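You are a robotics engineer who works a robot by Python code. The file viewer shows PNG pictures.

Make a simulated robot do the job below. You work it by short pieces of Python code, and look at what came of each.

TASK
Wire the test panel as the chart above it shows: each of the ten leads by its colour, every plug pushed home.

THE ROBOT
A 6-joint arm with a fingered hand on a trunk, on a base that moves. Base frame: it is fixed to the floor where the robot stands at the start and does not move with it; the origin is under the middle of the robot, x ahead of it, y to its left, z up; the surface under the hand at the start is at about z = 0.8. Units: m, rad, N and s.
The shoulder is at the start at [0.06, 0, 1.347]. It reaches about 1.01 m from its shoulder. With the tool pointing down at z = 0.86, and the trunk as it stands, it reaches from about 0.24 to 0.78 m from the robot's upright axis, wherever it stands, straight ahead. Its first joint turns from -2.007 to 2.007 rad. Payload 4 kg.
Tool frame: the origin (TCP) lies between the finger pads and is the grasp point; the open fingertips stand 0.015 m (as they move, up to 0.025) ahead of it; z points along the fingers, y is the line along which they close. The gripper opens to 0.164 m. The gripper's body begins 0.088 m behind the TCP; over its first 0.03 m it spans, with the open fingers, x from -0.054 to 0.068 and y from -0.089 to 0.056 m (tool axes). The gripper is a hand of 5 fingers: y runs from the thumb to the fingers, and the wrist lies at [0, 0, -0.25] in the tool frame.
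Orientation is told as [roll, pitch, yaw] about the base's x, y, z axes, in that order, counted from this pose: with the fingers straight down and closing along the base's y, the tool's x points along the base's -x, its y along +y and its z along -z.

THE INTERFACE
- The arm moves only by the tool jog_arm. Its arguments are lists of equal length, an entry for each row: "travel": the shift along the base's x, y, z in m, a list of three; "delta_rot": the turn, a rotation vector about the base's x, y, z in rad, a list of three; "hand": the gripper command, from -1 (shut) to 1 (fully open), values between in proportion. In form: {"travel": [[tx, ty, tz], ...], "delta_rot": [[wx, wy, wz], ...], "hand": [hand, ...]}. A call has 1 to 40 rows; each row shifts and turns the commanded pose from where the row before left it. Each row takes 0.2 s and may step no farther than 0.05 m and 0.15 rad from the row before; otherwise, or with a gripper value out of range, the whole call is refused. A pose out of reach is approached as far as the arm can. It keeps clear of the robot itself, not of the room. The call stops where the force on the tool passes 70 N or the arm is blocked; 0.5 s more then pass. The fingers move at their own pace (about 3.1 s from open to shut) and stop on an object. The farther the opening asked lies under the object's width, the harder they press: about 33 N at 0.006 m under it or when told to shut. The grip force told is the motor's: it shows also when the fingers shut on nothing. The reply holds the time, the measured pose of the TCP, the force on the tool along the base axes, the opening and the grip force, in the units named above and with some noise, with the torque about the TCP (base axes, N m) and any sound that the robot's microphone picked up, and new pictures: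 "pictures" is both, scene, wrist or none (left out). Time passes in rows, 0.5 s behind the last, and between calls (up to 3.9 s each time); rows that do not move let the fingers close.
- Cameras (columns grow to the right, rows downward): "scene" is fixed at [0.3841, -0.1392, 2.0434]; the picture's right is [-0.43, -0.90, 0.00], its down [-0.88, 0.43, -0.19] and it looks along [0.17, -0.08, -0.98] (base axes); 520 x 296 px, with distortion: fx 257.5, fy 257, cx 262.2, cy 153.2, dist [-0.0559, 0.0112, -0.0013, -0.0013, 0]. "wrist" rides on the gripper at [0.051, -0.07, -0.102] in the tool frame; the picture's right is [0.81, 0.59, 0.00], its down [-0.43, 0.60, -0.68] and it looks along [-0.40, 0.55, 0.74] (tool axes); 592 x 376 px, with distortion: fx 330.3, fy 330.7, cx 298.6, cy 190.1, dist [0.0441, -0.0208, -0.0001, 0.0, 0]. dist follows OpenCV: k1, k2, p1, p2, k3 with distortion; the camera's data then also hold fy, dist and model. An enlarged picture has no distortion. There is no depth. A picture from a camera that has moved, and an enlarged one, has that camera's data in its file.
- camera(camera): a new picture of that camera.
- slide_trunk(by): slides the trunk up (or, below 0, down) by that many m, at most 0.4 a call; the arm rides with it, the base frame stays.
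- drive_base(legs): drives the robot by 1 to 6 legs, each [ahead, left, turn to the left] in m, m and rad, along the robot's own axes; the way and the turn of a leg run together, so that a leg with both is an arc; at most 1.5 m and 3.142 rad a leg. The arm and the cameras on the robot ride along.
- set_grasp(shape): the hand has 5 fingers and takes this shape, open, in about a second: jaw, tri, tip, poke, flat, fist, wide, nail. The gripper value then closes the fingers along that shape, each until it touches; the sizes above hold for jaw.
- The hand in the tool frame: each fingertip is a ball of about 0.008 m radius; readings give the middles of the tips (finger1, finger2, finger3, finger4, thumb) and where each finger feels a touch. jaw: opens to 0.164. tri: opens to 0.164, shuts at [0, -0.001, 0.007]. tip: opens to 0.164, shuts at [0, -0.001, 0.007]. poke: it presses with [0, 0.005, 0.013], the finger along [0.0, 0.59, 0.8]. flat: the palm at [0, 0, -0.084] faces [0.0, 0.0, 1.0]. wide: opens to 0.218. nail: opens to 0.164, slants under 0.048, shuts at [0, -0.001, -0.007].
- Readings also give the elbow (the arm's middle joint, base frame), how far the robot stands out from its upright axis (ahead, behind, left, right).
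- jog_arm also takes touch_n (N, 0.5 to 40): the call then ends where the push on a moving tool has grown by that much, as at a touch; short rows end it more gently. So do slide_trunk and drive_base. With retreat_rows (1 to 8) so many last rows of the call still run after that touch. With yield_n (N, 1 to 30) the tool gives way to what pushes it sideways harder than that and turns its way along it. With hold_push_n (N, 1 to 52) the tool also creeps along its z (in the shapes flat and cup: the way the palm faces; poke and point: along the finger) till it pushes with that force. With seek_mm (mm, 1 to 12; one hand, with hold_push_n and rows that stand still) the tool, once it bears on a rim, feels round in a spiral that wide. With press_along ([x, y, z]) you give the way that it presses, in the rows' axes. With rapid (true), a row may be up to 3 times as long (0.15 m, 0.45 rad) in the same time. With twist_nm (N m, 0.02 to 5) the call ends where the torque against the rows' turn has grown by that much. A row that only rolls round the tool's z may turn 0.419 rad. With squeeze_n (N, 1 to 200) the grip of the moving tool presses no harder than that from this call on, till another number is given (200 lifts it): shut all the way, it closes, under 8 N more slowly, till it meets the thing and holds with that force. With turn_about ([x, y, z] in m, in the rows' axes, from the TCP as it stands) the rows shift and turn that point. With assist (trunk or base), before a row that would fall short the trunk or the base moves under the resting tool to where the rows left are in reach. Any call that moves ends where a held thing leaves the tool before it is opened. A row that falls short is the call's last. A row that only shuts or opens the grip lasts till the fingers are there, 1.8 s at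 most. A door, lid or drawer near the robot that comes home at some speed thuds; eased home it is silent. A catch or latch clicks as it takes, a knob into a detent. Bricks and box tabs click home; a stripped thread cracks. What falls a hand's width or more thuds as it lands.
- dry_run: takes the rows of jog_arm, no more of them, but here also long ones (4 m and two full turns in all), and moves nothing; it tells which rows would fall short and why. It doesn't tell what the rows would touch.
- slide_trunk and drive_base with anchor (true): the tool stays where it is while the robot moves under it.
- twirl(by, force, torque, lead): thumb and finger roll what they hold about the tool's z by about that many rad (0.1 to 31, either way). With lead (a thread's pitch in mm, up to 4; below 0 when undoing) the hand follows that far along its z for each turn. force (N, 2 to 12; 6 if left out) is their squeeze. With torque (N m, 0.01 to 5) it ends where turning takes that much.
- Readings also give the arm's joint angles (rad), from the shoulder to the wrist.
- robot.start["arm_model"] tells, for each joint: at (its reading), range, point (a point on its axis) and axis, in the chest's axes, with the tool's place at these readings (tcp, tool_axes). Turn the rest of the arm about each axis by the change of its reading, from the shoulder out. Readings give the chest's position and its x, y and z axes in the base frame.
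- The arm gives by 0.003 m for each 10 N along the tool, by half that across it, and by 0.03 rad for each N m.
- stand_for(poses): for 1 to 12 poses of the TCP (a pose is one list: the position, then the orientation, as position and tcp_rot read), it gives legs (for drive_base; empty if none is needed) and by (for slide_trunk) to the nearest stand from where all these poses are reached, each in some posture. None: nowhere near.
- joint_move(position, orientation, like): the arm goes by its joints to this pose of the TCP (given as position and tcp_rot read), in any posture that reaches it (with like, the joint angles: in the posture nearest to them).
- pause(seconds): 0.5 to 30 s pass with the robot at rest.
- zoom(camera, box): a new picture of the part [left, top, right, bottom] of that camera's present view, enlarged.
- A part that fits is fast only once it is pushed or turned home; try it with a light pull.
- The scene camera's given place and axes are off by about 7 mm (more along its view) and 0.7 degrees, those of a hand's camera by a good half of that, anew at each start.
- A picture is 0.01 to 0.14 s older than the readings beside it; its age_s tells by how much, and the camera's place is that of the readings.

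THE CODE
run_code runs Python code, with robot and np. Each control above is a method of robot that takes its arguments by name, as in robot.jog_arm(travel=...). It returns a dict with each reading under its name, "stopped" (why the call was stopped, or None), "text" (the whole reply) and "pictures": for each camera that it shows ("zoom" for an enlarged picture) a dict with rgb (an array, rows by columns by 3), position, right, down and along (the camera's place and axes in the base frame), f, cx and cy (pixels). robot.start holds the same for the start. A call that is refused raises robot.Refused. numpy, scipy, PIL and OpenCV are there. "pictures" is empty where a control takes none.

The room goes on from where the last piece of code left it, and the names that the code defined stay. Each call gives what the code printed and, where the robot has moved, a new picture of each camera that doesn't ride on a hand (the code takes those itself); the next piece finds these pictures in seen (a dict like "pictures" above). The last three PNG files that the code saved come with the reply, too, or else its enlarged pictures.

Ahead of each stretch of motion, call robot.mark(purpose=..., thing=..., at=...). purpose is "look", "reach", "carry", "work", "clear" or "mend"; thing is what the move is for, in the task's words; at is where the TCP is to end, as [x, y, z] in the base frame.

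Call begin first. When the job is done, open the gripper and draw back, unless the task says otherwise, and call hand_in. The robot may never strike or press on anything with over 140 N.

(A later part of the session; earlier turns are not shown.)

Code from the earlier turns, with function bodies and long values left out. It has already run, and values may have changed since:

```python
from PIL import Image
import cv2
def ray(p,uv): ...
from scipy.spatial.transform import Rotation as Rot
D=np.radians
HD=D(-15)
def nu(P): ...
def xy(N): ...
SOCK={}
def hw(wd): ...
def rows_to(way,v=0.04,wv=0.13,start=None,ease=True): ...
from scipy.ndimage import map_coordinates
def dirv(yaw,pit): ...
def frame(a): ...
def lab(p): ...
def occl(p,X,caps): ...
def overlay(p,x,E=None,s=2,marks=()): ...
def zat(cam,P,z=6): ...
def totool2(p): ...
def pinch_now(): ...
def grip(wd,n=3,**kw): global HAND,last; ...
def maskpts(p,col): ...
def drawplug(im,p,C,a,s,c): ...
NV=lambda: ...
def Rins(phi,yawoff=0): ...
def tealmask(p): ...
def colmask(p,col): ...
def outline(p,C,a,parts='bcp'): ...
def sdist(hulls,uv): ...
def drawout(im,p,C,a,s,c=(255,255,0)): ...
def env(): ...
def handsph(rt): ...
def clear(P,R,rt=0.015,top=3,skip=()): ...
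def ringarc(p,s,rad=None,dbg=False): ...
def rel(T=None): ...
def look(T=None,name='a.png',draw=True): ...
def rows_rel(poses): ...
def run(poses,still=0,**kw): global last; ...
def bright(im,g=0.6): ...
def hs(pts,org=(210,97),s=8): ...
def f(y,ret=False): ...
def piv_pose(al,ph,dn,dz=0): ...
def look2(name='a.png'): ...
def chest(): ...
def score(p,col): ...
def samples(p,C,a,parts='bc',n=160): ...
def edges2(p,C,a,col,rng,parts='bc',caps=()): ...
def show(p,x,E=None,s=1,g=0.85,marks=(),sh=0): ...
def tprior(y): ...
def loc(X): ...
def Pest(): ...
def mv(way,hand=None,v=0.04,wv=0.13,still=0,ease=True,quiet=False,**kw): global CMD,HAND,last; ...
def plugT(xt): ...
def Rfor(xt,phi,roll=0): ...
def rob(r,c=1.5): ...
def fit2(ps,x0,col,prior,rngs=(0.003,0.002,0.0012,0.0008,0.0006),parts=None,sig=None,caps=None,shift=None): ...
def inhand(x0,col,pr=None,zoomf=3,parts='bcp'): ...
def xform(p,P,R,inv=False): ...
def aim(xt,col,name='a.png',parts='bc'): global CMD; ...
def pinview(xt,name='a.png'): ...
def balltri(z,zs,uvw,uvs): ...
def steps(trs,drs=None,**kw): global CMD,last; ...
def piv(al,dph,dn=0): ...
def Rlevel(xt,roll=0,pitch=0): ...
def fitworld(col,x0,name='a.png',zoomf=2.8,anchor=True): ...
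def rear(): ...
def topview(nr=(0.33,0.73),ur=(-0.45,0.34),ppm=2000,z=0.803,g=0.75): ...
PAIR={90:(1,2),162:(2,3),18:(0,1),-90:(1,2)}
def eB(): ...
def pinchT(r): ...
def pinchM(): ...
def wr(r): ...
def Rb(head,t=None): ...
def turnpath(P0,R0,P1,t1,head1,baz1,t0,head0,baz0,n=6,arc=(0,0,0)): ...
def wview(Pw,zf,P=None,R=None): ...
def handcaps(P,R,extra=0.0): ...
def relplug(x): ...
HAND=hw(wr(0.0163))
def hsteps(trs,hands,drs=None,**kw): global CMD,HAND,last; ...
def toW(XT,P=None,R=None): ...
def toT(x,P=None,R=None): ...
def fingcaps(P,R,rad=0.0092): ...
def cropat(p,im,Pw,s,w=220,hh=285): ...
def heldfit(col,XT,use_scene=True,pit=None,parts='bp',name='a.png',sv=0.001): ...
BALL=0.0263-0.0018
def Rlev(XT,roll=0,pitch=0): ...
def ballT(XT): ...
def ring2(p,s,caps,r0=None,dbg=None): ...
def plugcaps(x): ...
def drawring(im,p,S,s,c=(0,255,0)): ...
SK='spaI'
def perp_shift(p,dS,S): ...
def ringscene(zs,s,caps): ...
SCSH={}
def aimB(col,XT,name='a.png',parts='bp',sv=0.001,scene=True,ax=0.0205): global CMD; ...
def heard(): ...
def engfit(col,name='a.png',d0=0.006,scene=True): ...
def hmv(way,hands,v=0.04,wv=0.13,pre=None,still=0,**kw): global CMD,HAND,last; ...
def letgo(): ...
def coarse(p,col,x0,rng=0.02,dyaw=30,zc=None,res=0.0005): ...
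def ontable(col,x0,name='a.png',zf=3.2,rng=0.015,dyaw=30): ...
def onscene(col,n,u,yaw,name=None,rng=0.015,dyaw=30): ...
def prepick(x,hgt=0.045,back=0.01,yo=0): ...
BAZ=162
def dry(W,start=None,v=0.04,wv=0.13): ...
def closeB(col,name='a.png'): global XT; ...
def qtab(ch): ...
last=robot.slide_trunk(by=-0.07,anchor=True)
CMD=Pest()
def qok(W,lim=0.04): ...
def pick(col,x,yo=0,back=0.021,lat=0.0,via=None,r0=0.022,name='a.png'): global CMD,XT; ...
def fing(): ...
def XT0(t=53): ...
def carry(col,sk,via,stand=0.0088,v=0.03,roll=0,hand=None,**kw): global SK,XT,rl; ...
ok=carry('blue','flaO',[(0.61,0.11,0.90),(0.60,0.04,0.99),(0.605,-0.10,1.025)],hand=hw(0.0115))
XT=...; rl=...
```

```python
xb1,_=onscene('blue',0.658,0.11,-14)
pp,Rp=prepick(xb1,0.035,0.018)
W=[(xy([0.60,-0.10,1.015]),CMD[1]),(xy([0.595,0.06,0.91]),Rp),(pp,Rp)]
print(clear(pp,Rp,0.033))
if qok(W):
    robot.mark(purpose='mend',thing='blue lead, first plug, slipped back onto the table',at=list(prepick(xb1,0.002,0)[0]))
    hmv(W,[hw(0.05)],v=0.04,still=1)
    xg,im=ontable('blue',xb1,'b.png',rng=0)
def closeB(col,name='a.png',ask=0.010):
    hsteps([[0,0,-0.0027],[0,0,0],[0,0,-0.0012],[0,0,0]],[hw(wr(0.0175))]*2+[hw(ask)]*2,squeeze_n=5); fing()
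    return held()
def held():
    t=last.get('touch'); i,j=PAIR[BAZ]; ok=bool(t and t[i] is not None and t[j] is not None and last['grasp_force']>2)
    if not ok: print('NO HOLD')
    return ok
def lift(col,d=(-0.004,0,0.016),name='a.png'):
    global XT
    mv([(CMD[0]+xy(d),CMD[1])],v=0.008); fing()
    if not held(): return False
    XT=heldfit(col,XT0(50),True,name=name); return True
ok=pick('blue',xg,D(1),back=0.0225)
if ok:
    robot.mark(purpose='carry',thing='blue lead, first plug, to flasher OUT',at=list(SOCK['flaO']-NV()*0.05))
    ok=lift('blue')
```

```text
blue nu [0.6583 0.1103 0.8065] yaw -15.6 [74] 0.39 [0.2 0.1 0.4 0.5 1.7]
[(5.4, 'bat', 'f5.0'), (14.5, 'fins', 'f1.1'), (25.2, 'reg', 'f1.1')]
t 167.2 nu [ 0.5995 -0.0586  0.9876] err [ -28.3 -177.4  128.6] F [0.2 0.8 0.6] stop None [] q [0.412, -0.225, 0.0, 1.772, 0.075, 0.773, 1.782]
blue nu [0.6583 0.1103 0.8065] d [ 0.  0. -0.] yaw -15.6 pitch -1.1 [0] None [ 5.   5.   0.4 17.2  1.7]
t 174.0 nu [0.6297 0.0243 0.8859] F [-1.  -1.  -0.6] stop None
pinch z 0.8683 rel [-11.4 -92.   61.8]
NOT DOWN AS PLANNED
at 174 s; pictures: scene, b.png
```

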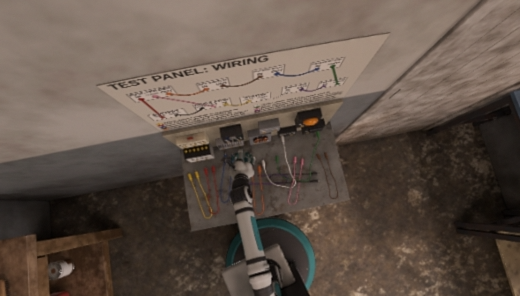

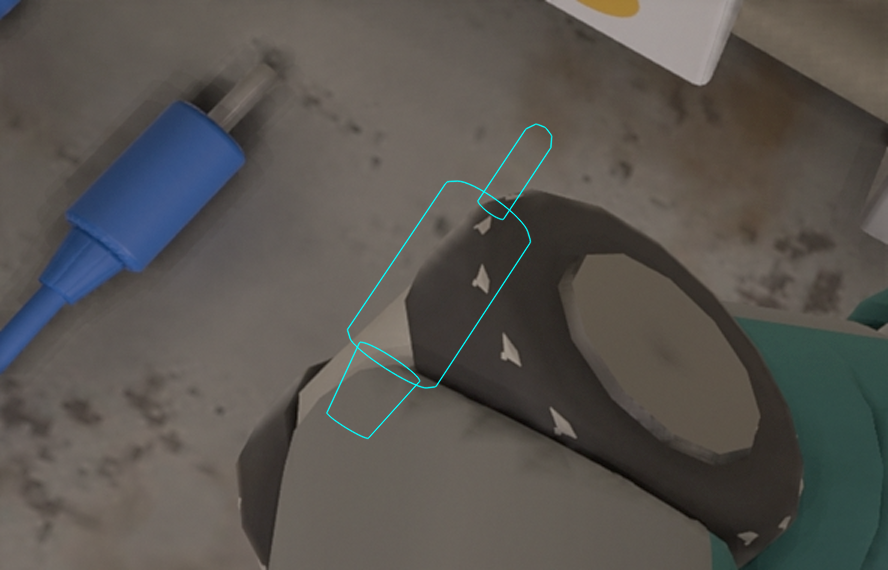

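```python
class Short(Exception): pass
def jog(tr,dr,hs,**kw):
    global last,HAND,CMD
    tr=[list(map(float,t)) for t in tr]; dr=[list(map(float,d)) for d in dr]; hs=[float(x) for x in hs]
    t=robot.dry_run(travel=tr,delta_rot=dr,hand=hs)['text'].split('\n')[0]
    if not t.startswith('every'): raise Short('not run: '+t)
    last=robot.jog_arm(travel=tr,delta_rot=dr,hand=hs,**kw); HAND=hs[-1]
    if 'out of reach' in last['text']: CMD=Pest(); print(last['text']); raise Short('fell short')
    return last
def mv(way,hand=None,v=0.04,wv=0.13,still=0,ease=True,**kw):
    global CMD
    tr,dr,ps=rows_to(way,v,wv,start=CMD,ease=ease); tr+=[[0,0,0]]*still; dr+=[[0,0,0]]*still
    jog(tr,dr,[HAND if hand is None else hand]*len(tr),**kw); E=Pest()
    if last['stopped'] or 'hold_push_n' in kw or 'yield_n' in kw: CMD=E
    else: CMD=(0.6*ps[-1][0]+0.4*E[0], Rot.from_matrix([ps[-1][1],E[1]]).mean([0.7,0.3]).as_matrix()) if np.linalg.norm(last['contact_force'])<2.0 else ps[-1]
    print('t',last['time_s'],'nu',nu(E[0]),'err',np.round(nu(E[0]-ps[-1][0])*1000,1),'F',np.round(nu(last.get('mean force',last['contact_force'])),1),'stop',last['stopped'],heard()); return last
def hsteps(trs,hands,drs=None,**kw):
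    global CMD
    jog(trs,drs or [[0,0,0]]*len(trs),hands,**kw); CMD=Pest()
    print('t',last['time_s'],'nu',nu(CMD[0]),'F',np.round(nu(last.get('mean force',last['contact_force'])),1),'stop',last['stopped'] and last['stopped'][:60],heard()); return last
def hmv(way,hands,v=0.04,wv=0.13,pre=None,still=0,**kw):
    """as mv, with the gripper value changing along the way; pre: leading rows (travel, hand)"""
    global CMD
    P0=CMD[0]+(np.sum([p[0] for p in pre],0) if pre else 0)
    tr,dr,ps=rows_to(way,v,wv,start=(P0,CMD[1])); n=len(tr); hs=[hands[min(i,len(hands)-1)] for i in range(n)]
    if pre: tr=[p[0] for p in pre]+tr; dr=[[0,0,0]]*len(pre)+dr; hs=[p[1] for p in pre]+hs
    tr+=[[0,0,0]]*still; dr+=[[0,0,0]]*still; hs+=[hs[-1]]*still
    jog(tr,dr,hs,**kw); E=Pest()
    CMD=E if last['stopped'] else (0.5*ps[-1][0]+0.5*E[0], Rot.from_matrix([ps[-1][1],E[1]]).mean([0.7,0.3]).as_matrix())
    print('t',last['time_s'],'nu',nu(E[0]),'err',np.round(nu(E[0]-ps[-1][0])*1000,1),'F',np.round(nu(last['contact_force']),1),'stop',last['stopped'],heard(),'q',last['joint angles'])
    if last['stopped']: raise Short('stopped')
    return last
CMD=Pest(); print(nu(CMD[0]),clear(*CMD,0.022))
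robot.mark(purpose='mend',thing='blue lead, first plug: stand back for room to reach it',at=list(CMD[0]))
last=robot.drive_base(legs=[[-0.07,0.018,0]],anchor=True); print(last['text']); CMD=Pest(); print(nu(CMD[0]))
z=wview(SOCK['regI'],2.5); 
for s in ('regI','regO','staC'):
    z=wview(SOCK[s],4); o=ring2(z,s,fingcaps(*CMD)); print(s,o and (np.round(nu(perp_shift(z,o[0]-SOCK[s],SOCK[s])[0])*1000,1),o[1]))
```

```text
[0.6297 0.0243 0.8859] [(20.3, 'fins', 'f1.1'), (31.3, 'reg', 'f1.1'), (42.3, 'key', 'f1.2')]
time_s: 176.0
position: [0.6145, -0.1328, 0.8855]
tcp_rot: [-0.321, 0.762, 2.322]
contact_force: [0.1, 0.9, 0.5]
ft_torque: [-0.02, 0.02, -0.01]
width: 0.0273
grasp_force: 0.0
shape: jaw
fingertips: [[0.0207, -0.0073, 0.0065], [0.0126, 0.0174, 0.0068], [-0.0132, 0.0184, 0.0072], [-0.0203, -0.0066, 0.0065], [-0.0005, -0.0216, 0.0072]]
joint angles: [0.185, 0.061, 0.0, 1.728, -0.255, 0.56, 2.236]
elbow: [0.0483, 0.0064, 1.1056]
trunk travel left (down, up): [-0.285, 0.705]
robot x, y, heading: [-0.0743, 0.0161, -0.0]
stands out: [0.72, 0.336, 0.308, 0.308]
chest position: [-0.0707, 0.0187, 0.7572]
chest axes: [[1.0, 0.0, -0.0007], [0.0, 1.0, -0.0005], [0.0007, 0.0005, 1.0]]
[0.6281 0.0238 0.8848]
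regI (array([-1.3, -1.9, -0.1]), 96)
regO (array([-1. , -2. , -0.4]), 79)
staC None
at 176 s; pictures: scene, 712_zoom.png, 714_zoom.png, 716_zoom.png
```

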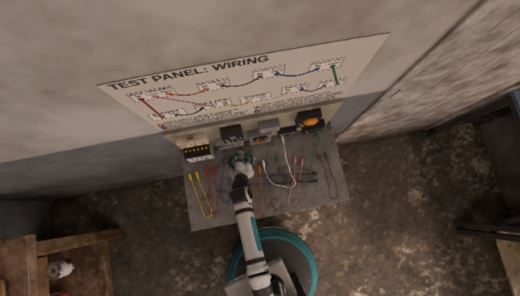

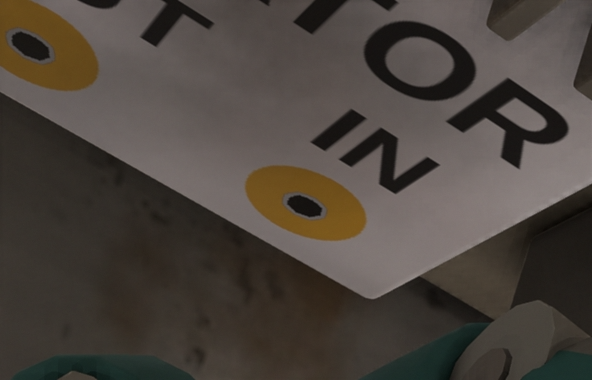

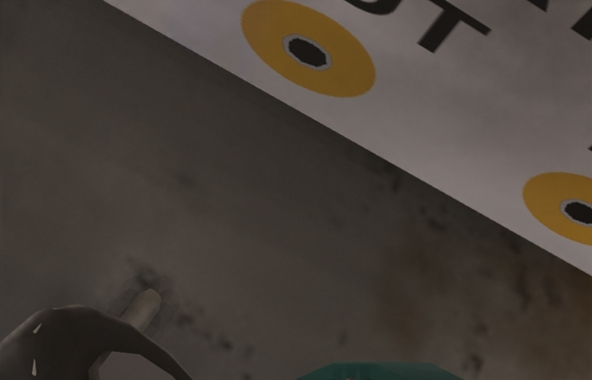

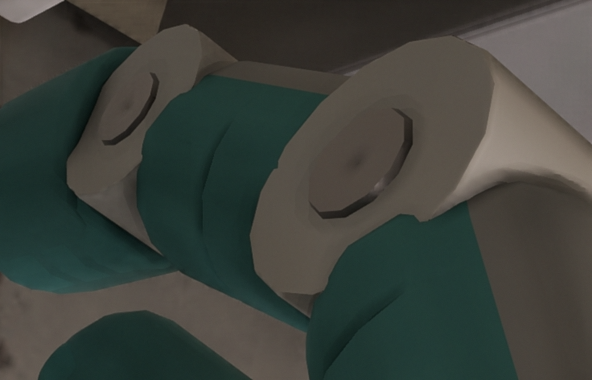

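```python
pp,Rp=prepick(xb1,0.035,0.02); print(clear(pp,Rp,0.031))
robot.mark(purpose='mend',thing='blue lead, first plug, slipped back onto the table',at=list(prepick(xb1,0.002,0)[0]))
hmv([(pp,Rp)],[hw(0.046)],v=0.035,still=1)
xg,im=ontable('blue',xb1,'b.png',rng=0.008,dyaw=9)
```

```text
[(8.4, 'bat', 'f5.0'), (18.0, 'fins', 'f1.1'), (27.2, 'table', 'f3.0')]
t 177.3 nu [0.6263 0.1196 0.8601] err [0.4 0.2 1. ] F [-0.2  0.8  0.1] stop None [] q [-0.061, 0.152, 0.0, 1.667, -0.628, 0.728, 2.815]
blue nu [0.6575 0.1109 0.8066] d [-0.9  0.7  0.1] yaw -16.3 pitch -1.2 [58] 0.19 [0.1 0.2 0.4 0.5 1.5]
at 177 s; pictures: scene, b.png
```

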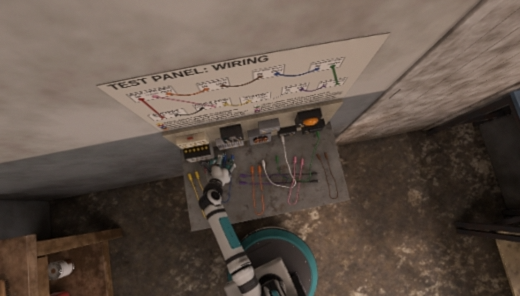

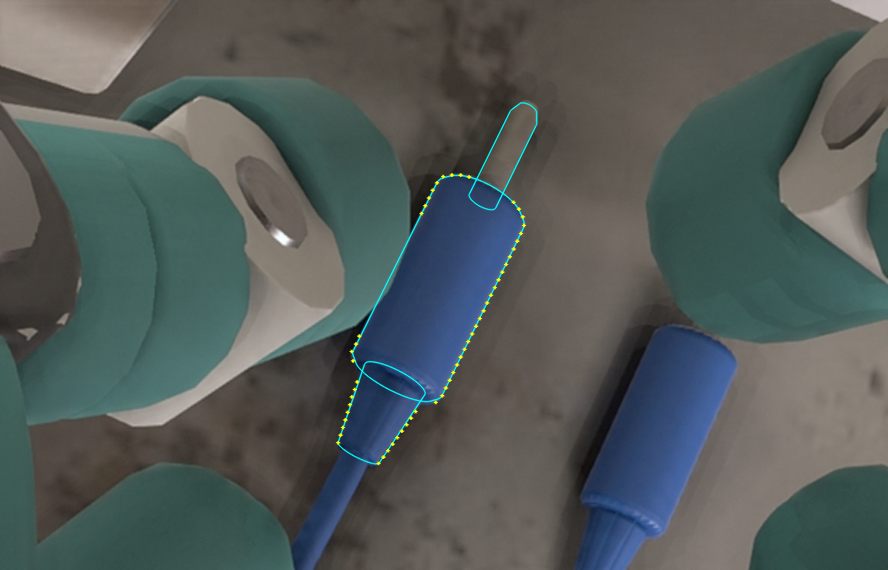

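```python
ok=pick('blue',xg,D(1),back=0.0225)
if ok:
    robot.mark(purpose='carry',thing='blue lead, first plug, to flasher OUT',at=list(SOCK['flaO']-NV()*0.05))
    ok=lift('blue')
```

```text
t 180.2 nu [0.6454 0.1163 0.8252] F [ 1.3 -0.2  2. ] stop stopped in row 12: the force on the tool changed by as much  []
pinch z 0.8091 rel [-21.    2.3   2.5]
t 181.6 nu [0.6438 0.1162 0.8202] F [-0.8 -0.3  0.4] stop None []
r [13.9 13.4 13.4 13.5 13.1] z [3.3 2.6 4.1 4.3 3.8] pair gap 17.0 w 0.02 g 4.9 touch(fwd,left,up) 3:[ 4.5 -4.8 -2. ] 4:[ 2.8  3.3 -0.8]
t 182.7 nu [0.6409 0.1163 0.8373] err [1.2 0.1 1.1] F [-0.   0.1 -0.1] stop None []
r [13.9 13.4 13.4 13.5 13.1] z [3.3 2.6 4.1 4.3 3.8] pair gap 17.0 w 0.0199 g 4.8 touch(fwd,left,up) 3:[ 3.6 -4.7 -1.6] 4:[ 2.8  4.8 -0.8]
held: yaw -13.6 pitch 1.1 pinch [-21.2  -0.5   1.8] [40, 38] 0.35 [0.1 0.3 0.5 0.3 0.7] [ 0.6 -0.6  0.1]
at 183 s; pictures: scene, a.png
```

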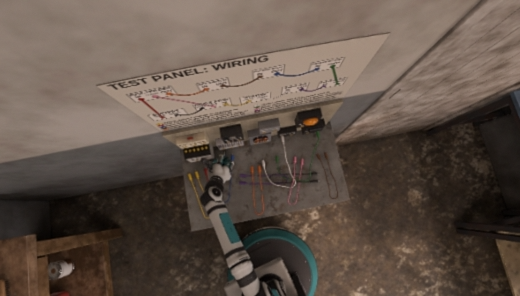

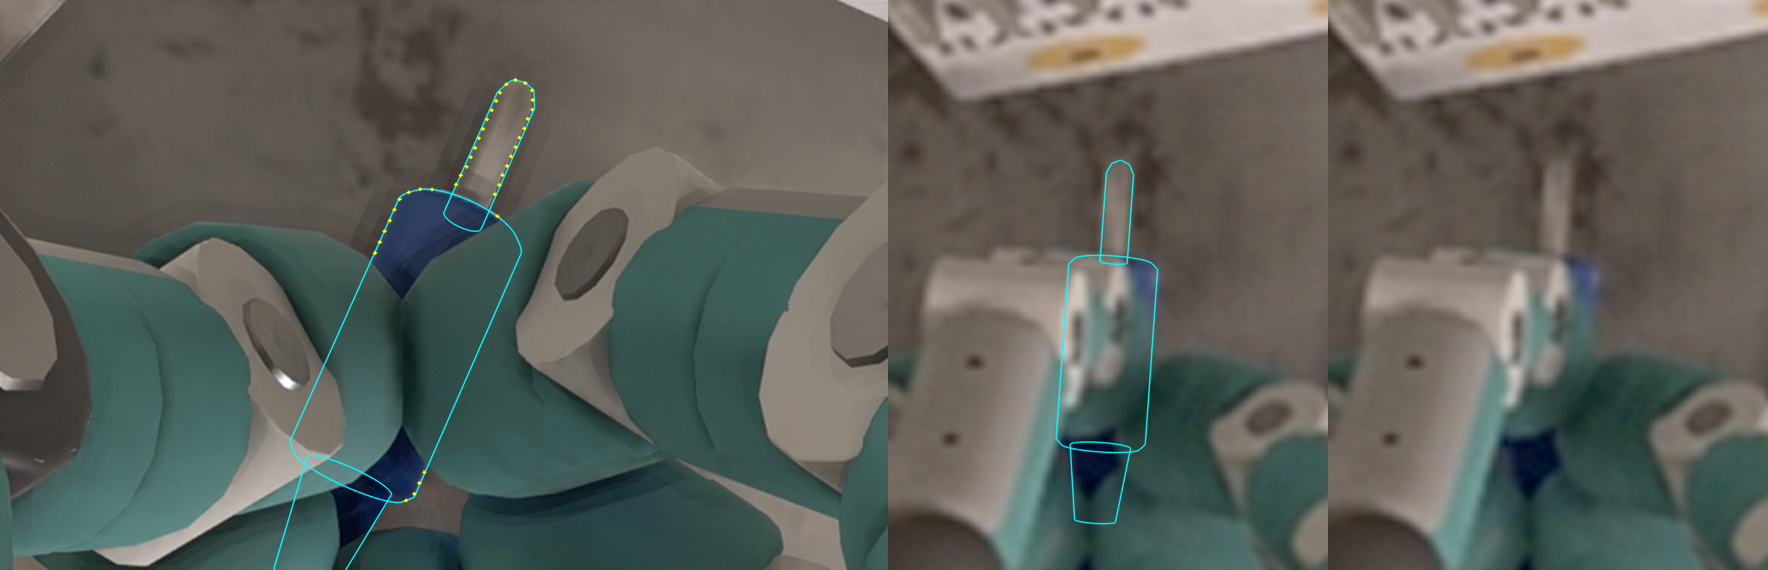

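```python
XTa=XT.copy()
last=robot.pause(seconds=2.0); fing(); print(last['time_s'])
XT=heldfit('blue',XT,True); print(np.round((ballT(XT)-ballT(XTa))*1000,2),np.round((XT[:3]-XTa[:3])*1000,2))
```

```text
r [13.9 13.4 13.4 13.5 13.1] z [3.3 2.6 4.1 4.3 3.8] pair gap 17.0 w 0.0199 g 5.0 touch(fwd,left,up) 3:[ 4.2 -4.3 -1.7] 4:[ 2.9  4.6 -0.2]
186.8
held: yaw -13.5 pitch 1.2 pinch [-21.2  -0.5   1.8] [40, 38] 0.26 [0.1 0.3 0.5 0.3 0.7] [ 0.5 -0.7  0.1]
[ 0.02 -0.08 -0.06] [ 0.01 -0.07 -0.04]
at 187 s; pictures: scene, a.png
```

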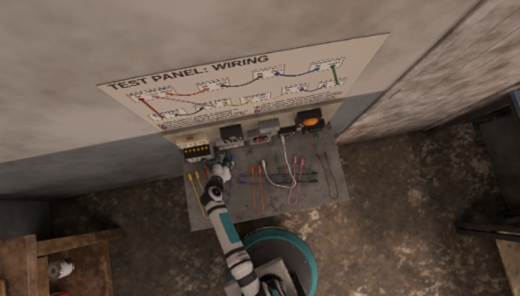

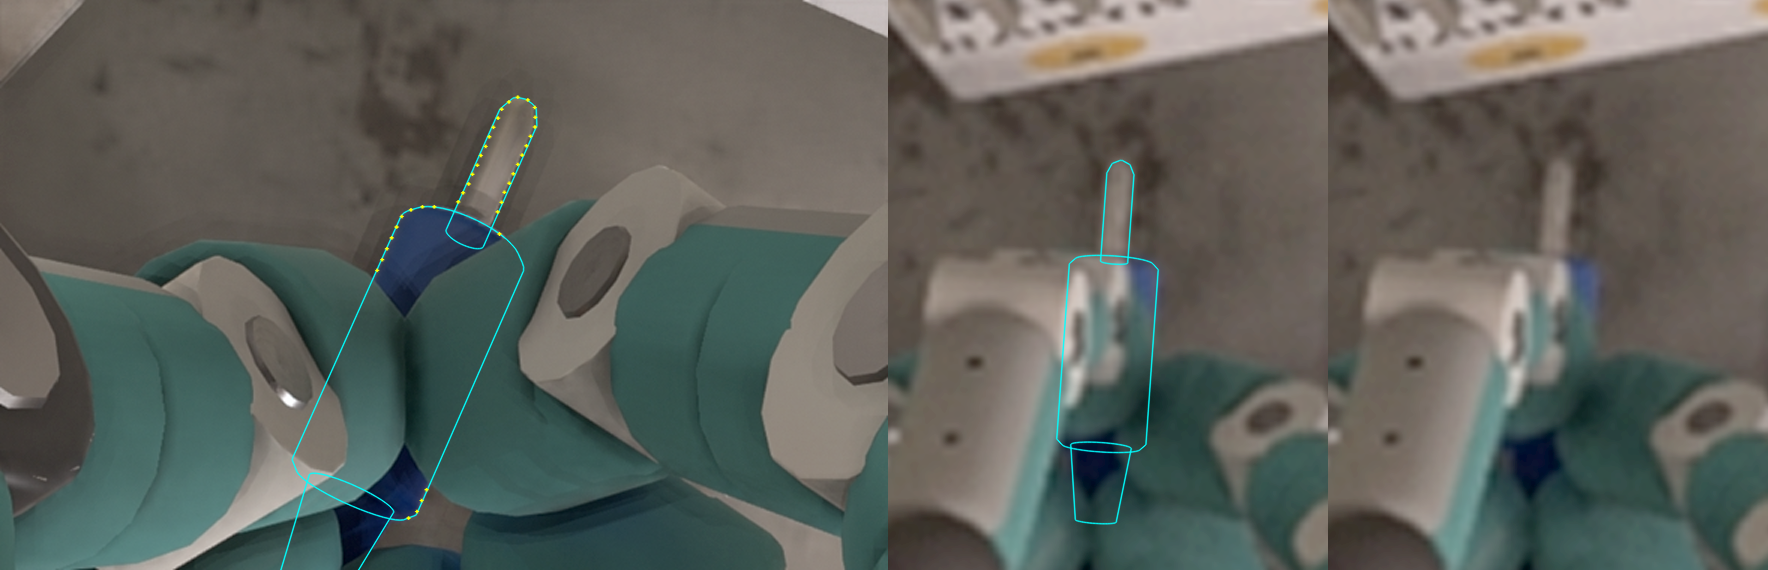

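```python
ok=carry('blue','flaO',[(0.612,0.11,0.90),(0.603,0.04,0.99),(0.607,-0.10,1.025)])
if ok and held(): XT,rl=aimB('blue',XT)
```

```text
clear (25.4, 'fla', 'f1.1') home [(1.4, 'fla', 'f1.1'), (35.2, 'board', 'f1.1')]
t 192.8 nu [ 0.6373 -0.1338  1.0276] err [-0.   0.6 -0.8] F [0.6 0.6 0.3] stop None []
r [13.9 12.9 13.4 13.5 13.1] z [3.3 3.1 4.1 4.3 3.8] pair gap 17.0 w 0.0199 g 5.3 touch(fwd,left,up) 3:[ 5.4 -4.5 -1.7] 4:[ 4.7  5.3 -2.7]
ring [-0.7 -1.2  0.1] 85 scene [-0.2  0.1 -0.1] 0.93 | ball rel [-8.1  1.4  5.7] yaw -0.1 pitch 5.3 pinch [-21.4  -0.4  -0. ] [17, 4] 0.54 [0.3 0.4 0.9 0.7 1.3] sh [-0.1 -0.  -0. ]
at 193 s; pictures: scene, a.png
```

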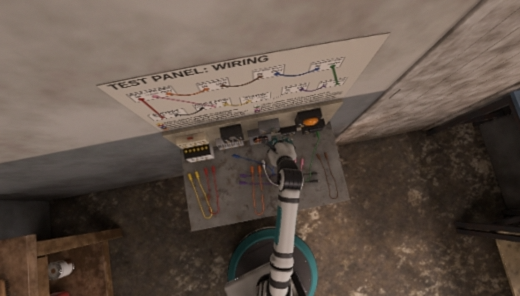

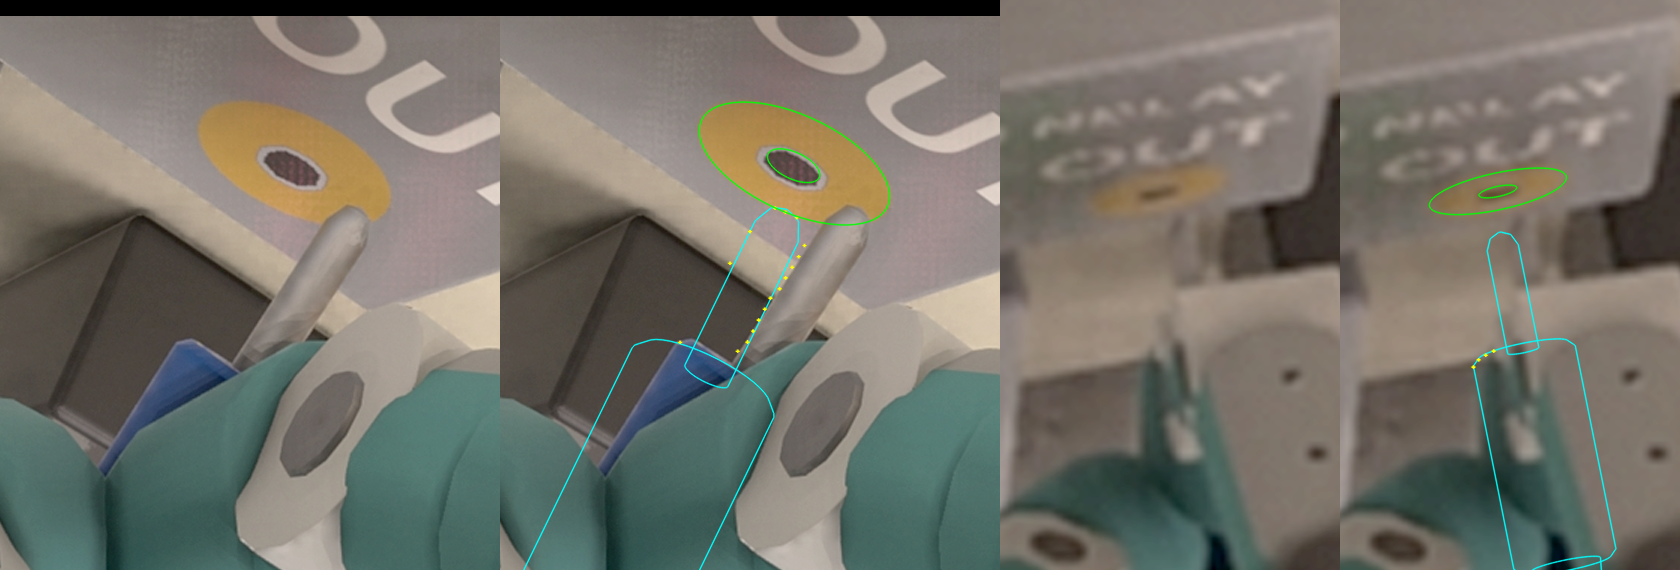

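```python
def edgescore(p,x,col,caps,parts='bp'):
    a=dirv(*x[3:5]); K,q,nn,sc=samples(p,x[:3],a,parts)
    if 'sc'+col not in p: p['sc'+col]=score(p,col).astype(np.float32)
    S=p['sc'+col]; Ls=lab(p); H_,W_=S.shape; dep=(x[:3]-p['position'])@p['along']
    ok=(q[:,0]>3)&(q[:,0]<W_-4)&(q[:,1]>3)&(q[:,1]<H_-4)
    if 'occ' not in p:
        yy,xx=np.mgrid[0:H_:4,0:W_:4]; p['occ']=occl(p,p['position']+ray(p,np.c_[xx.ravel(),yy.ravel()])*dep,caps).reshape(yy.shape)
    qi=np.clip((q/4).round().astype(int),0,np.array(p['occ'].shape[::-1])-1); ok&=p['occ'][qi[:,1],qi[:,0]]
    dd=max(0.0005*sc,1.2); sm=lambda im,o: map_coordinates(im,[(q+nn*o)[:,1],(q+nn*o)[:,0]],order=1,mode='nearest')
    g=np.clip((sm(S,-dd)-sm(S,dd))/12,-0.3,1)*2; gp=np.clip((np.abs(sm(Ls[...,0],-dd)-sm(Ls[...,0],dd))+np.abs(sm(Ls[...,2],-dd)-sm(Ls[...,2],dd)))/10,0,1)
    return (np.where(K=='p',gp,g)-0.25)[ok].sum()
def gridinit(z,col,x0,caps,Pm,dy=16,dp=(-14,26),n=6):
    out=[]
    for yw in x0[3]+D(np.arange(-dy,dy+0.1,2)):
        for pt in x0[4]+D(np.arange(dp[0],dp[1]+0.1,2.5)):
            a=dirv(yw,pt); e1,e2=frame(a)
            for ax in (0.0195,0.0215):
                x=np.r_[Pm+a*ax-e2*0.0015,yw,pt]; out.append((edgescore(z,x,col,caps),x))
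    out.sort(key=lambda o:-o[0]); keep=[]
    for s_,x in out:
        if all(np.abs(x[3:]-k[3:]).max()>D(3.5) for k in keep): keep.append(x)
        if len(keep)>=n: break
    return keep
def aimB(col,XT,name='a.png',parts='bp',sv=0.001,scene=True,ax=0.0207,wide=True,anchor=True):
    """anchor both pictures on the ring, then fit the plug in both"""
    global CMD,LASTZ
    x0=toW(XT); a0=dirv(*x0[3:5]); z=wview(x0[:3]+a0*0.018,3.6); dS=np.zeros(3); o=None; r=perp_shift(z,dS,x0[:3]+a0*0.02)[1]
    if anchor:
        o=ring2(z,SK,fingcaps(*CMD)+plugcaps(x0))
        if o and o[1]>=14: dS,r=perp_shift(z,o[0]-SOCK[SK],SOCK[SK]); CMD=(CMD[0]-dS,CMD[1]); z=xform(z,-dS,np.eye(3)); x0=toW(XT)
    zs=zat('scene',x0[:3]+a0*0.02,6); caps=fingcaps(*CMD); Pm=CMD[0]+CMD[1]@pinchM(); cc=0; ds=np.zeros(3)
    if scene and anchor:
        ds,cc=ringscene(zs,SK,caps)
        if cc>0.75: SCSH[SK]=ds
        else: ds=SCSH.get(SK,np.zeros(3))
        zs=xform(zs,-ds,np.eye(3))
    e1,e2=frame(a0); Cv=np.outer(e1,e1)*0.0006**2+np.outer(e2,e2)*sv**2+np.outer(a0,a0)*0.001**2+(np.outer(r,r)*0.001**2 if scene else 0); Lw=np.linalg.cholesky(np.linalg.inv(Cv)).T
    def prior(y): return Lw@(Pm-e2*0.0015-y[:3]+dirv(*y[3:5])*ax)
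    cands=[x0]+(gridinit(z,col,x0,caps,Pm,n=4) if wide else []); res=[]
    for c in cands:
        x,E,q=fit2([z],c,col,prior,rngs=(0.0012,0.0009,0.0006),parts=[parts],sig=[0.00015],caps=[caps]); res.append((edgescore(z,x,col,caps)-0.5*(prior(x)**2).sum(),x))
    res.sort(key=lambda t:-t[0]); print('cands',[(round(s_,1),np.round(np.degrees([x[3]-HD,x[4]]),1).tolist()) for s_,x in res])
    k=2 if scene else 1
    x,E,q=fit2([z,zs][:k],res[0][1],col,prior,rngs=(0.0012,0.0009,0.0007,0.0006),parts=[parts,'bp'][:k],sig=[0.00015,0.0005][:k],shift=[0,0.0002 if cc>0.75 else 0.0007][:k],caps=[caps]*k)
    a=dirv(*x[3:5]); e1,e2=frame(a); d=Pm-x[:3]; rl=nu(x[:3]+a*BALL-SOCK[SK]); sh=q['sh'][-3:]
    print('ring',np.round(nu(dS)*1000,1),o and o[1],'scene',np.round(nu(ds)*1000,1),round(cc,2),'| ball rel',np.round(rl*1000,1),'yaw',round(np.degrees(x[3]-HD),1),'pitch',round(np.degrees(x[4]),1),'pinch',np.round(np.array([d@a,d@e1,d@e2])*1000,1),q['n'],q['med'],q['sd'],'sh',np.round(nu(sh)*1000,1))
    i0=bright(overlay(z,None,None,1.5),0.85); i1=drawring(show(z,x,E[0],1.5),z,SOCK[SK],1.5); B=x[:3]+a*0.018
    i2=cropat(zs,drawring(show(zs,x,E[-1] if scene else None,6,0.85,sh=sh),zs,SOCK[SK],6),B,6,170); i3=cropat(zs,bright(overlay(zs,None,None,6),0.85),B,6,170)
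    Image.fromarray(np.hstack([cropat(z,i0,B,1.5,250),cropat(z,i1,B,1.5,250),i3,i2])).save(name); LASTZ=(z,zs,B); return toT(x),rl
XT,rl=aimB('blue',XTa)
Image.fromarray(topview((0.36,0.73),(-0.25,0.25),2500)).save('b.png')
```

```text
cands [(np.float64(42.4), [-1.1, 21.0]), (np.float64(42.4), [-1.1, 21.1]), (np.float64(42.4), [-1.1, 21.1]), (np.float64(42.3), [-0.1, 23.4]), (np.float64(-3.3), [1.8, 1.5])]
ring [ 0. -0.  0.] 85 scene [-0.2  0.3 -0.1] 0.94 | ball rel [-9.6  0.1 14.5] yaw -1.5 pitch 20.8 pinch [-21.5  -0.3   3.3] [39, 20] 0.26 [0.2 0.3 0.7 0.5 1.3] sh [ 0.  -0.2  0. ]
at 200 s; pictures: a.png, b.png
```

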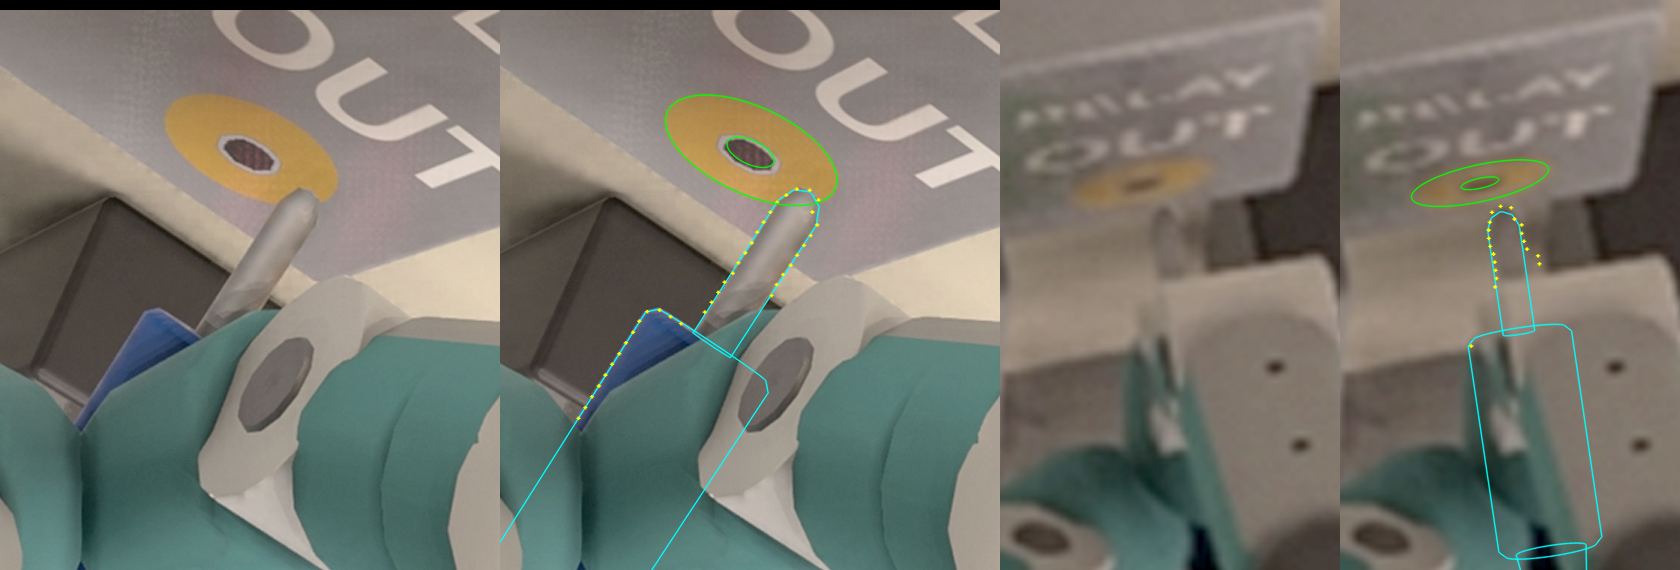

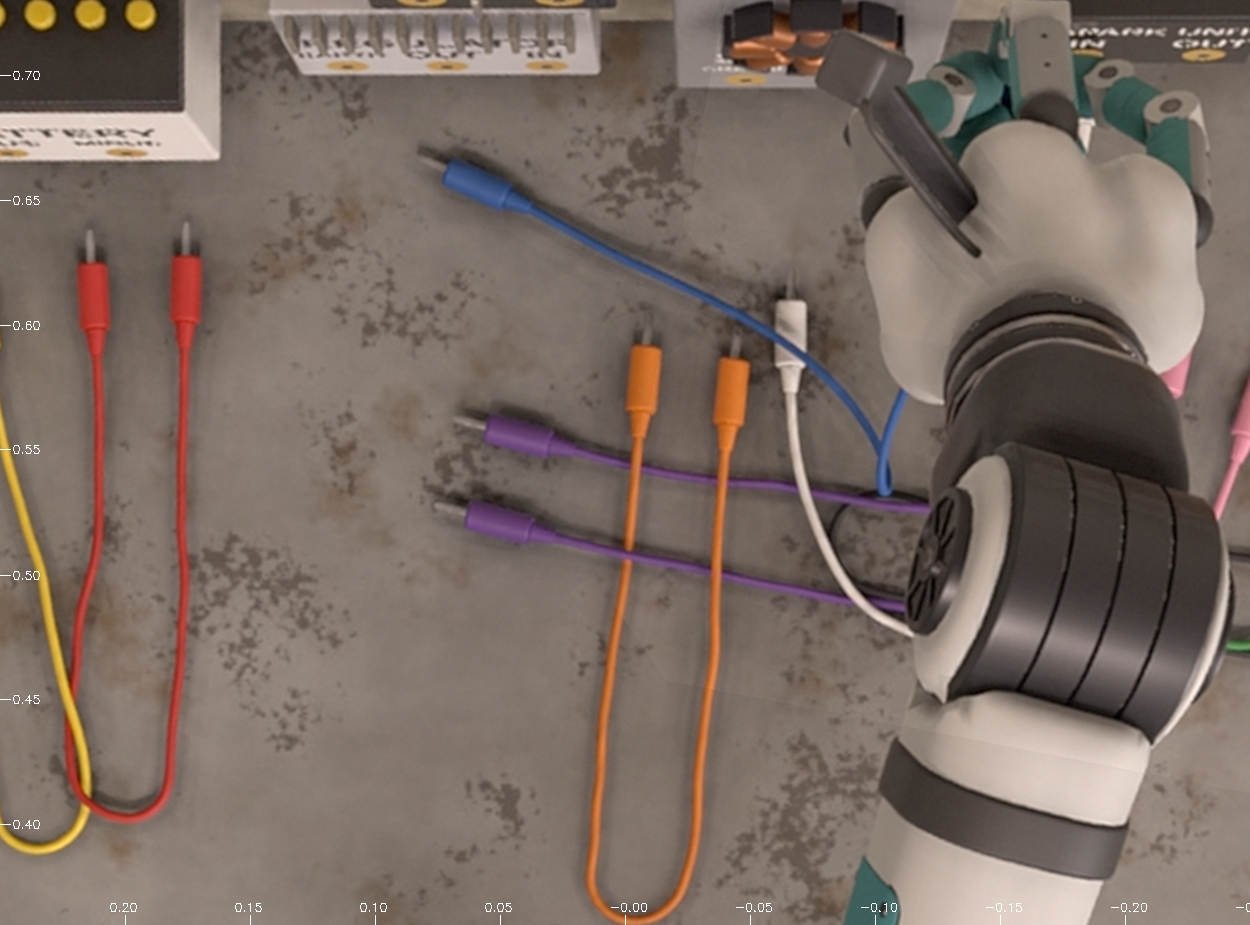

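```python
Ri=Rlev(XT,0,D(7)); tg=SOCK[SK]+xy([-0.0055,0,-0.0005])-Ri@ballT(XT)
print(clear(tg+NV()*0.007,Ri,0.0135,2))
robot.mark(purpose='carry',thing='blue lead, first plug, to flasher OUT',at=list(tg))
mv([(tg,Ri)],v=0.008,wv=0.07); fing()
XT,rl=aimB('blue',XT,wide=False)
```

```text
[(5.2, 'fla', 'f1.2'), (38.3, 'board', 'f1.2')]
t 201.4 nu [ 0.6405 -0.1356  1.0215] err [-2.1 -1.6 -0.8] F [-0.7  0.4 -0.3] stop None []
r [13.9 12.9 13.4 13.5 13.1] z [3.3 3.1 4.1 4.3 3.8] pair gap 17.0 w 0.0199 g 5.3 touch(fwd,left,up) 3:[ 5.4 -5.2 -2.2] 4:[ 4.3  5.6 -1.8]
cands [(np.float64(43.1), [1.4, 8.0])]
ring [ 0.5 -0.1  0.2] 96 scene [-0.2  0.3 -0.1] 0.63 | ball rel [-7.2  0.5  1.5] yaw 1.4 pitch 8.2 pinch [-21.5  -0.2   1.7] [39, 0] 0.35 [0.1 0.4 0.9 0.5 1.3] sh [0. 0. 0.]
at 202 s; pictures: scene, a.png
```

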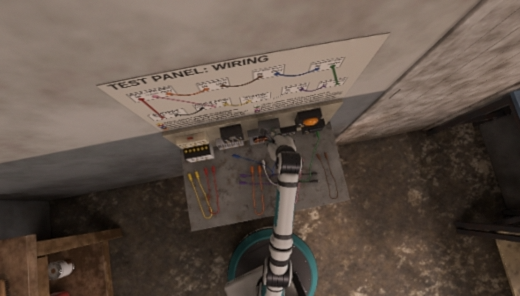

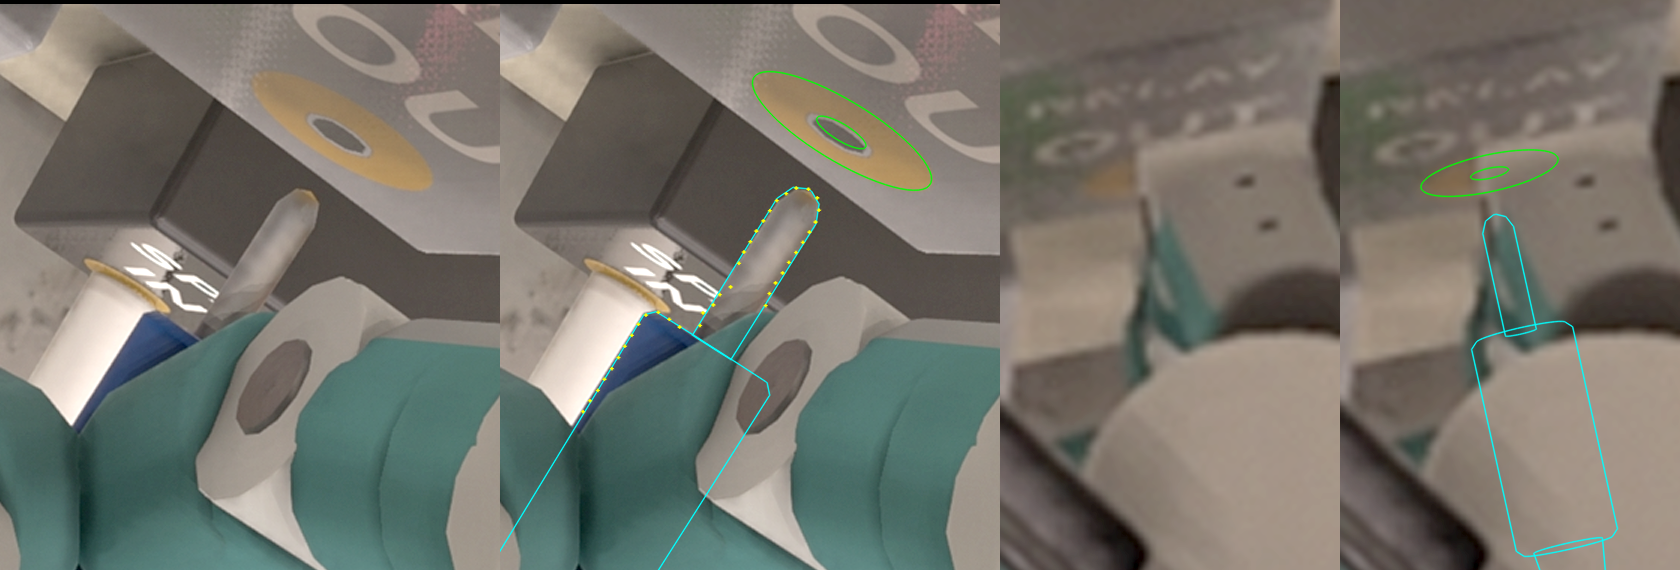

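```python
robot.mark(purpose='work',thing='blue lead, first plug, into flasher OUT',at=list(CMD[0]+NV()*0.02))
P0=CMD[0].copy(); R0=CMD[1].copy()
mv([(P0+xy([0.003,0,-0.0005]),R0),(P0+xy([0.011,0,-0.0003]),R0)],v=0.0012,ease=False,touch_n=2.0); fing()
def peek(name='a.png',zf=4.5,extra=None):
    Pe=Pest()[0]; z=wview(SOCK[SK]-NV()*0.005,zf,Pe,CMD[1]); zs=zat('scene',SOCK[SK]-NV()*0.01,6); B=SOCK[SK]-NV()*0.005
    Image.fromarray(np.hstack([cropat(z,bright(overlay(z,None,None,1.5),0.85),B,1.5,400),cropat(zs,bright(overlay(zs,None,None,6),0.85),B,6,250)])).save(name); return z
print('moved',np.round(nu(CMD[0]-P0)*1000,1)); z=peek()
```

```text
time_s: 203.2
position: [0.594, -0.2929, 1.0224]
tcp_rot: [-0.179, 0.509, 2.523]
contact_force: [-1.2, 0.8, -1.5]
ft_torque: [0.0, 0.05, 0.04]
width: 0.0199
grasp_force: 5.2
shape: jaw
fingertips: [[0.0135, -0.0035, 0.0033], [0.0076, 0.0104, 0.0031], [-0.0073, 0.0112, 0.0041], [-0.0137, -0.005, 0.0043], [0.0006, -0.0131, 0.0038]]
touch: [-, -, [-0.0079, 0.0078, 0.0107], [-0.011, -0.0008, 0.0107], -]
joint angles: [0.524, 0.45, 0.0, 0.759, 0.133, 1.408, 1.634]
elbow: [0.1526, -0.0757, 1.0617]
out of reach, approached as far as the arm can: row 7 (row 7: joint 5 at its end (1 is at the shoulder); short by 0.003 m and 0.017 rad)
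joints allow a turn about the tool's z of: [1.222, -4.538]
trunk travel left (down, up): [-0.285, 0.705]
robot x, y, heading: [-0.0742, 0.016, -0.0]
stands out: [0.704, 0.336, 0.308, 0.366]
chest position: [-0.0701, 0.0169, 0.7573]
chest axes: [[1.0, -0.0001, -0.0013], [0.0001, 1.0, 0.0001], [0.0013, -0.0001, 1.0]]
Traceback (most recent call last):
  File "code120", line 4, in <module>
    mv([(P0+xy([0.003,0,-0.0005]),R0),(P0+xy([0.011,0,-0.0003]),R0)],v=0.0012,ease=False,touch_n=2.0); fing()
    ~~^^^^^^^^^^^^^^^^^^^^^^^^^^^^^^^^^^^^^^^^^^^^^^^^^^^^^^^^^^^^^^^^^^^^^^^^^^^^^^^^^^^^^^^^^^^^^^^
  File "code113", line 14, in mv
    jog(tr,dr,[HAND if hand is None else hand]*len(tr),**kw); E=Pest()
    ~~~^^^^^^^^^^^^^^^^^^^^^^^^^^^^^^^^^^^^^^^^^^^^^^^^^^^^^
  File "code113", line 9, in jog
    if 'out of reach' in last['text']: CMD=Pest(); print(last['text']); raise Short('fell short')
                                                                        ^^^^^^^^^^^^^^^^^^^^^^^^^
Short: fell short
at 203 s; pictures: scene
```

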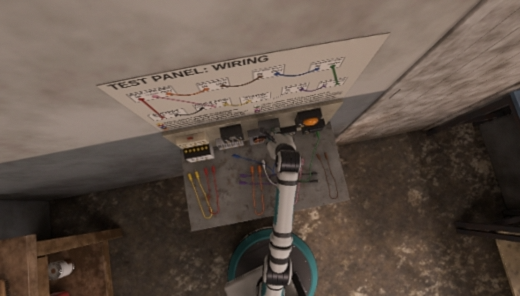

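```python
def peek(name='a.png',zf=4.5,extra=None):
    Pe=Pest()[0]; z=wview(SOCK[SK]-NV()*0.005,zf,Pe,CMD[1]); zs=zat('scene',SOCK[SK]-NV()*0.01,6); B=SOCK[SK]-NV()*0.005
    Image.fromarray(np.hstack([cropat(z,bright(overlay(z,None,None,1.5),0.85),B,1.5,400),cropat(zs,bright(overlay(zs,None,None,6),0.85),B,6,250)])).save(name); return z
print('moved',np.round(nu(CMD[0]-P0)*1000,1),np.round(np.degrees(nu(Rot.from_matrix(CMD[1]@R0.T).as_rotvec())),1)); z=peek(); fing()
```

```text
moved [ 7.1 -1.5 -0. ] [-0.1 -0.6 -0.1]
r [13.9 12.9 13.4 14.6 13.1] z [3.3 3.1 4.1 4.3 3.8] pair gap 17.4 w 0.0199 g 5.2 touch(fwd,left,up) 3:[ 5.3 -5.3 -3.9] 4:[ 5.1  3.9 -4.1]
at 205 s; pictures: a.png
```

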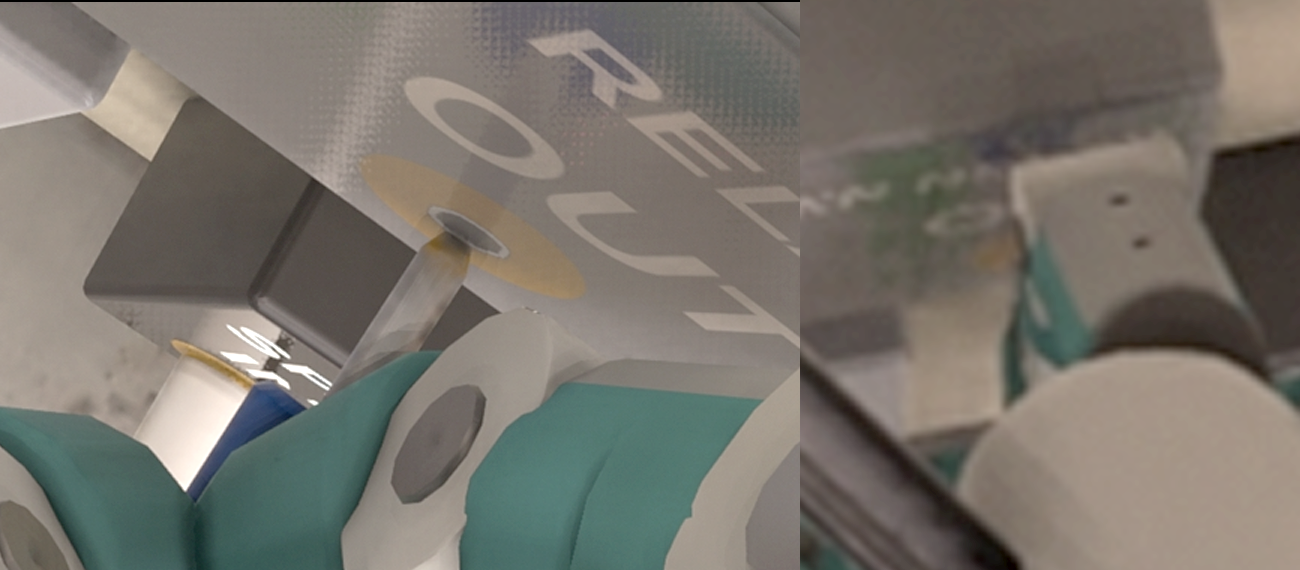

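```python
Pe=Pest()[0]; z=wview(SOCK[SK]-NV()*0.004,8,Pe,CMD[1]); o=ring2(z,SK,fingcaps(Pe,CMD[1])+plugcaps(toW(XT,Pe,CMD[1]))); print(o and (nu(o[0]-SOCK[SK]),o[1]))
if o:
    dS,r=perp_shift(z,o[0]-SOCK[SK],SOCK[SK]); z=xform(z,-dS,np.eye(3)); print(nu(dS),nu(r))
im=cv2.resize(z['rgb'],None,fx=2,fy=2,interpolation=cv2.INTER_CUBIC); im=np.clip((im.astype(float)-60)*2.2,0,255).astype(np.uint8); im2=drawring(im.copy(),z,SOCK[SK],2)
Image.fromarray(np.hstack([im[:,150:1050],im2[:,150:1050]])).save('a.png'); zk=z
```

```text
None
at 207 s; pictures: a.png
```

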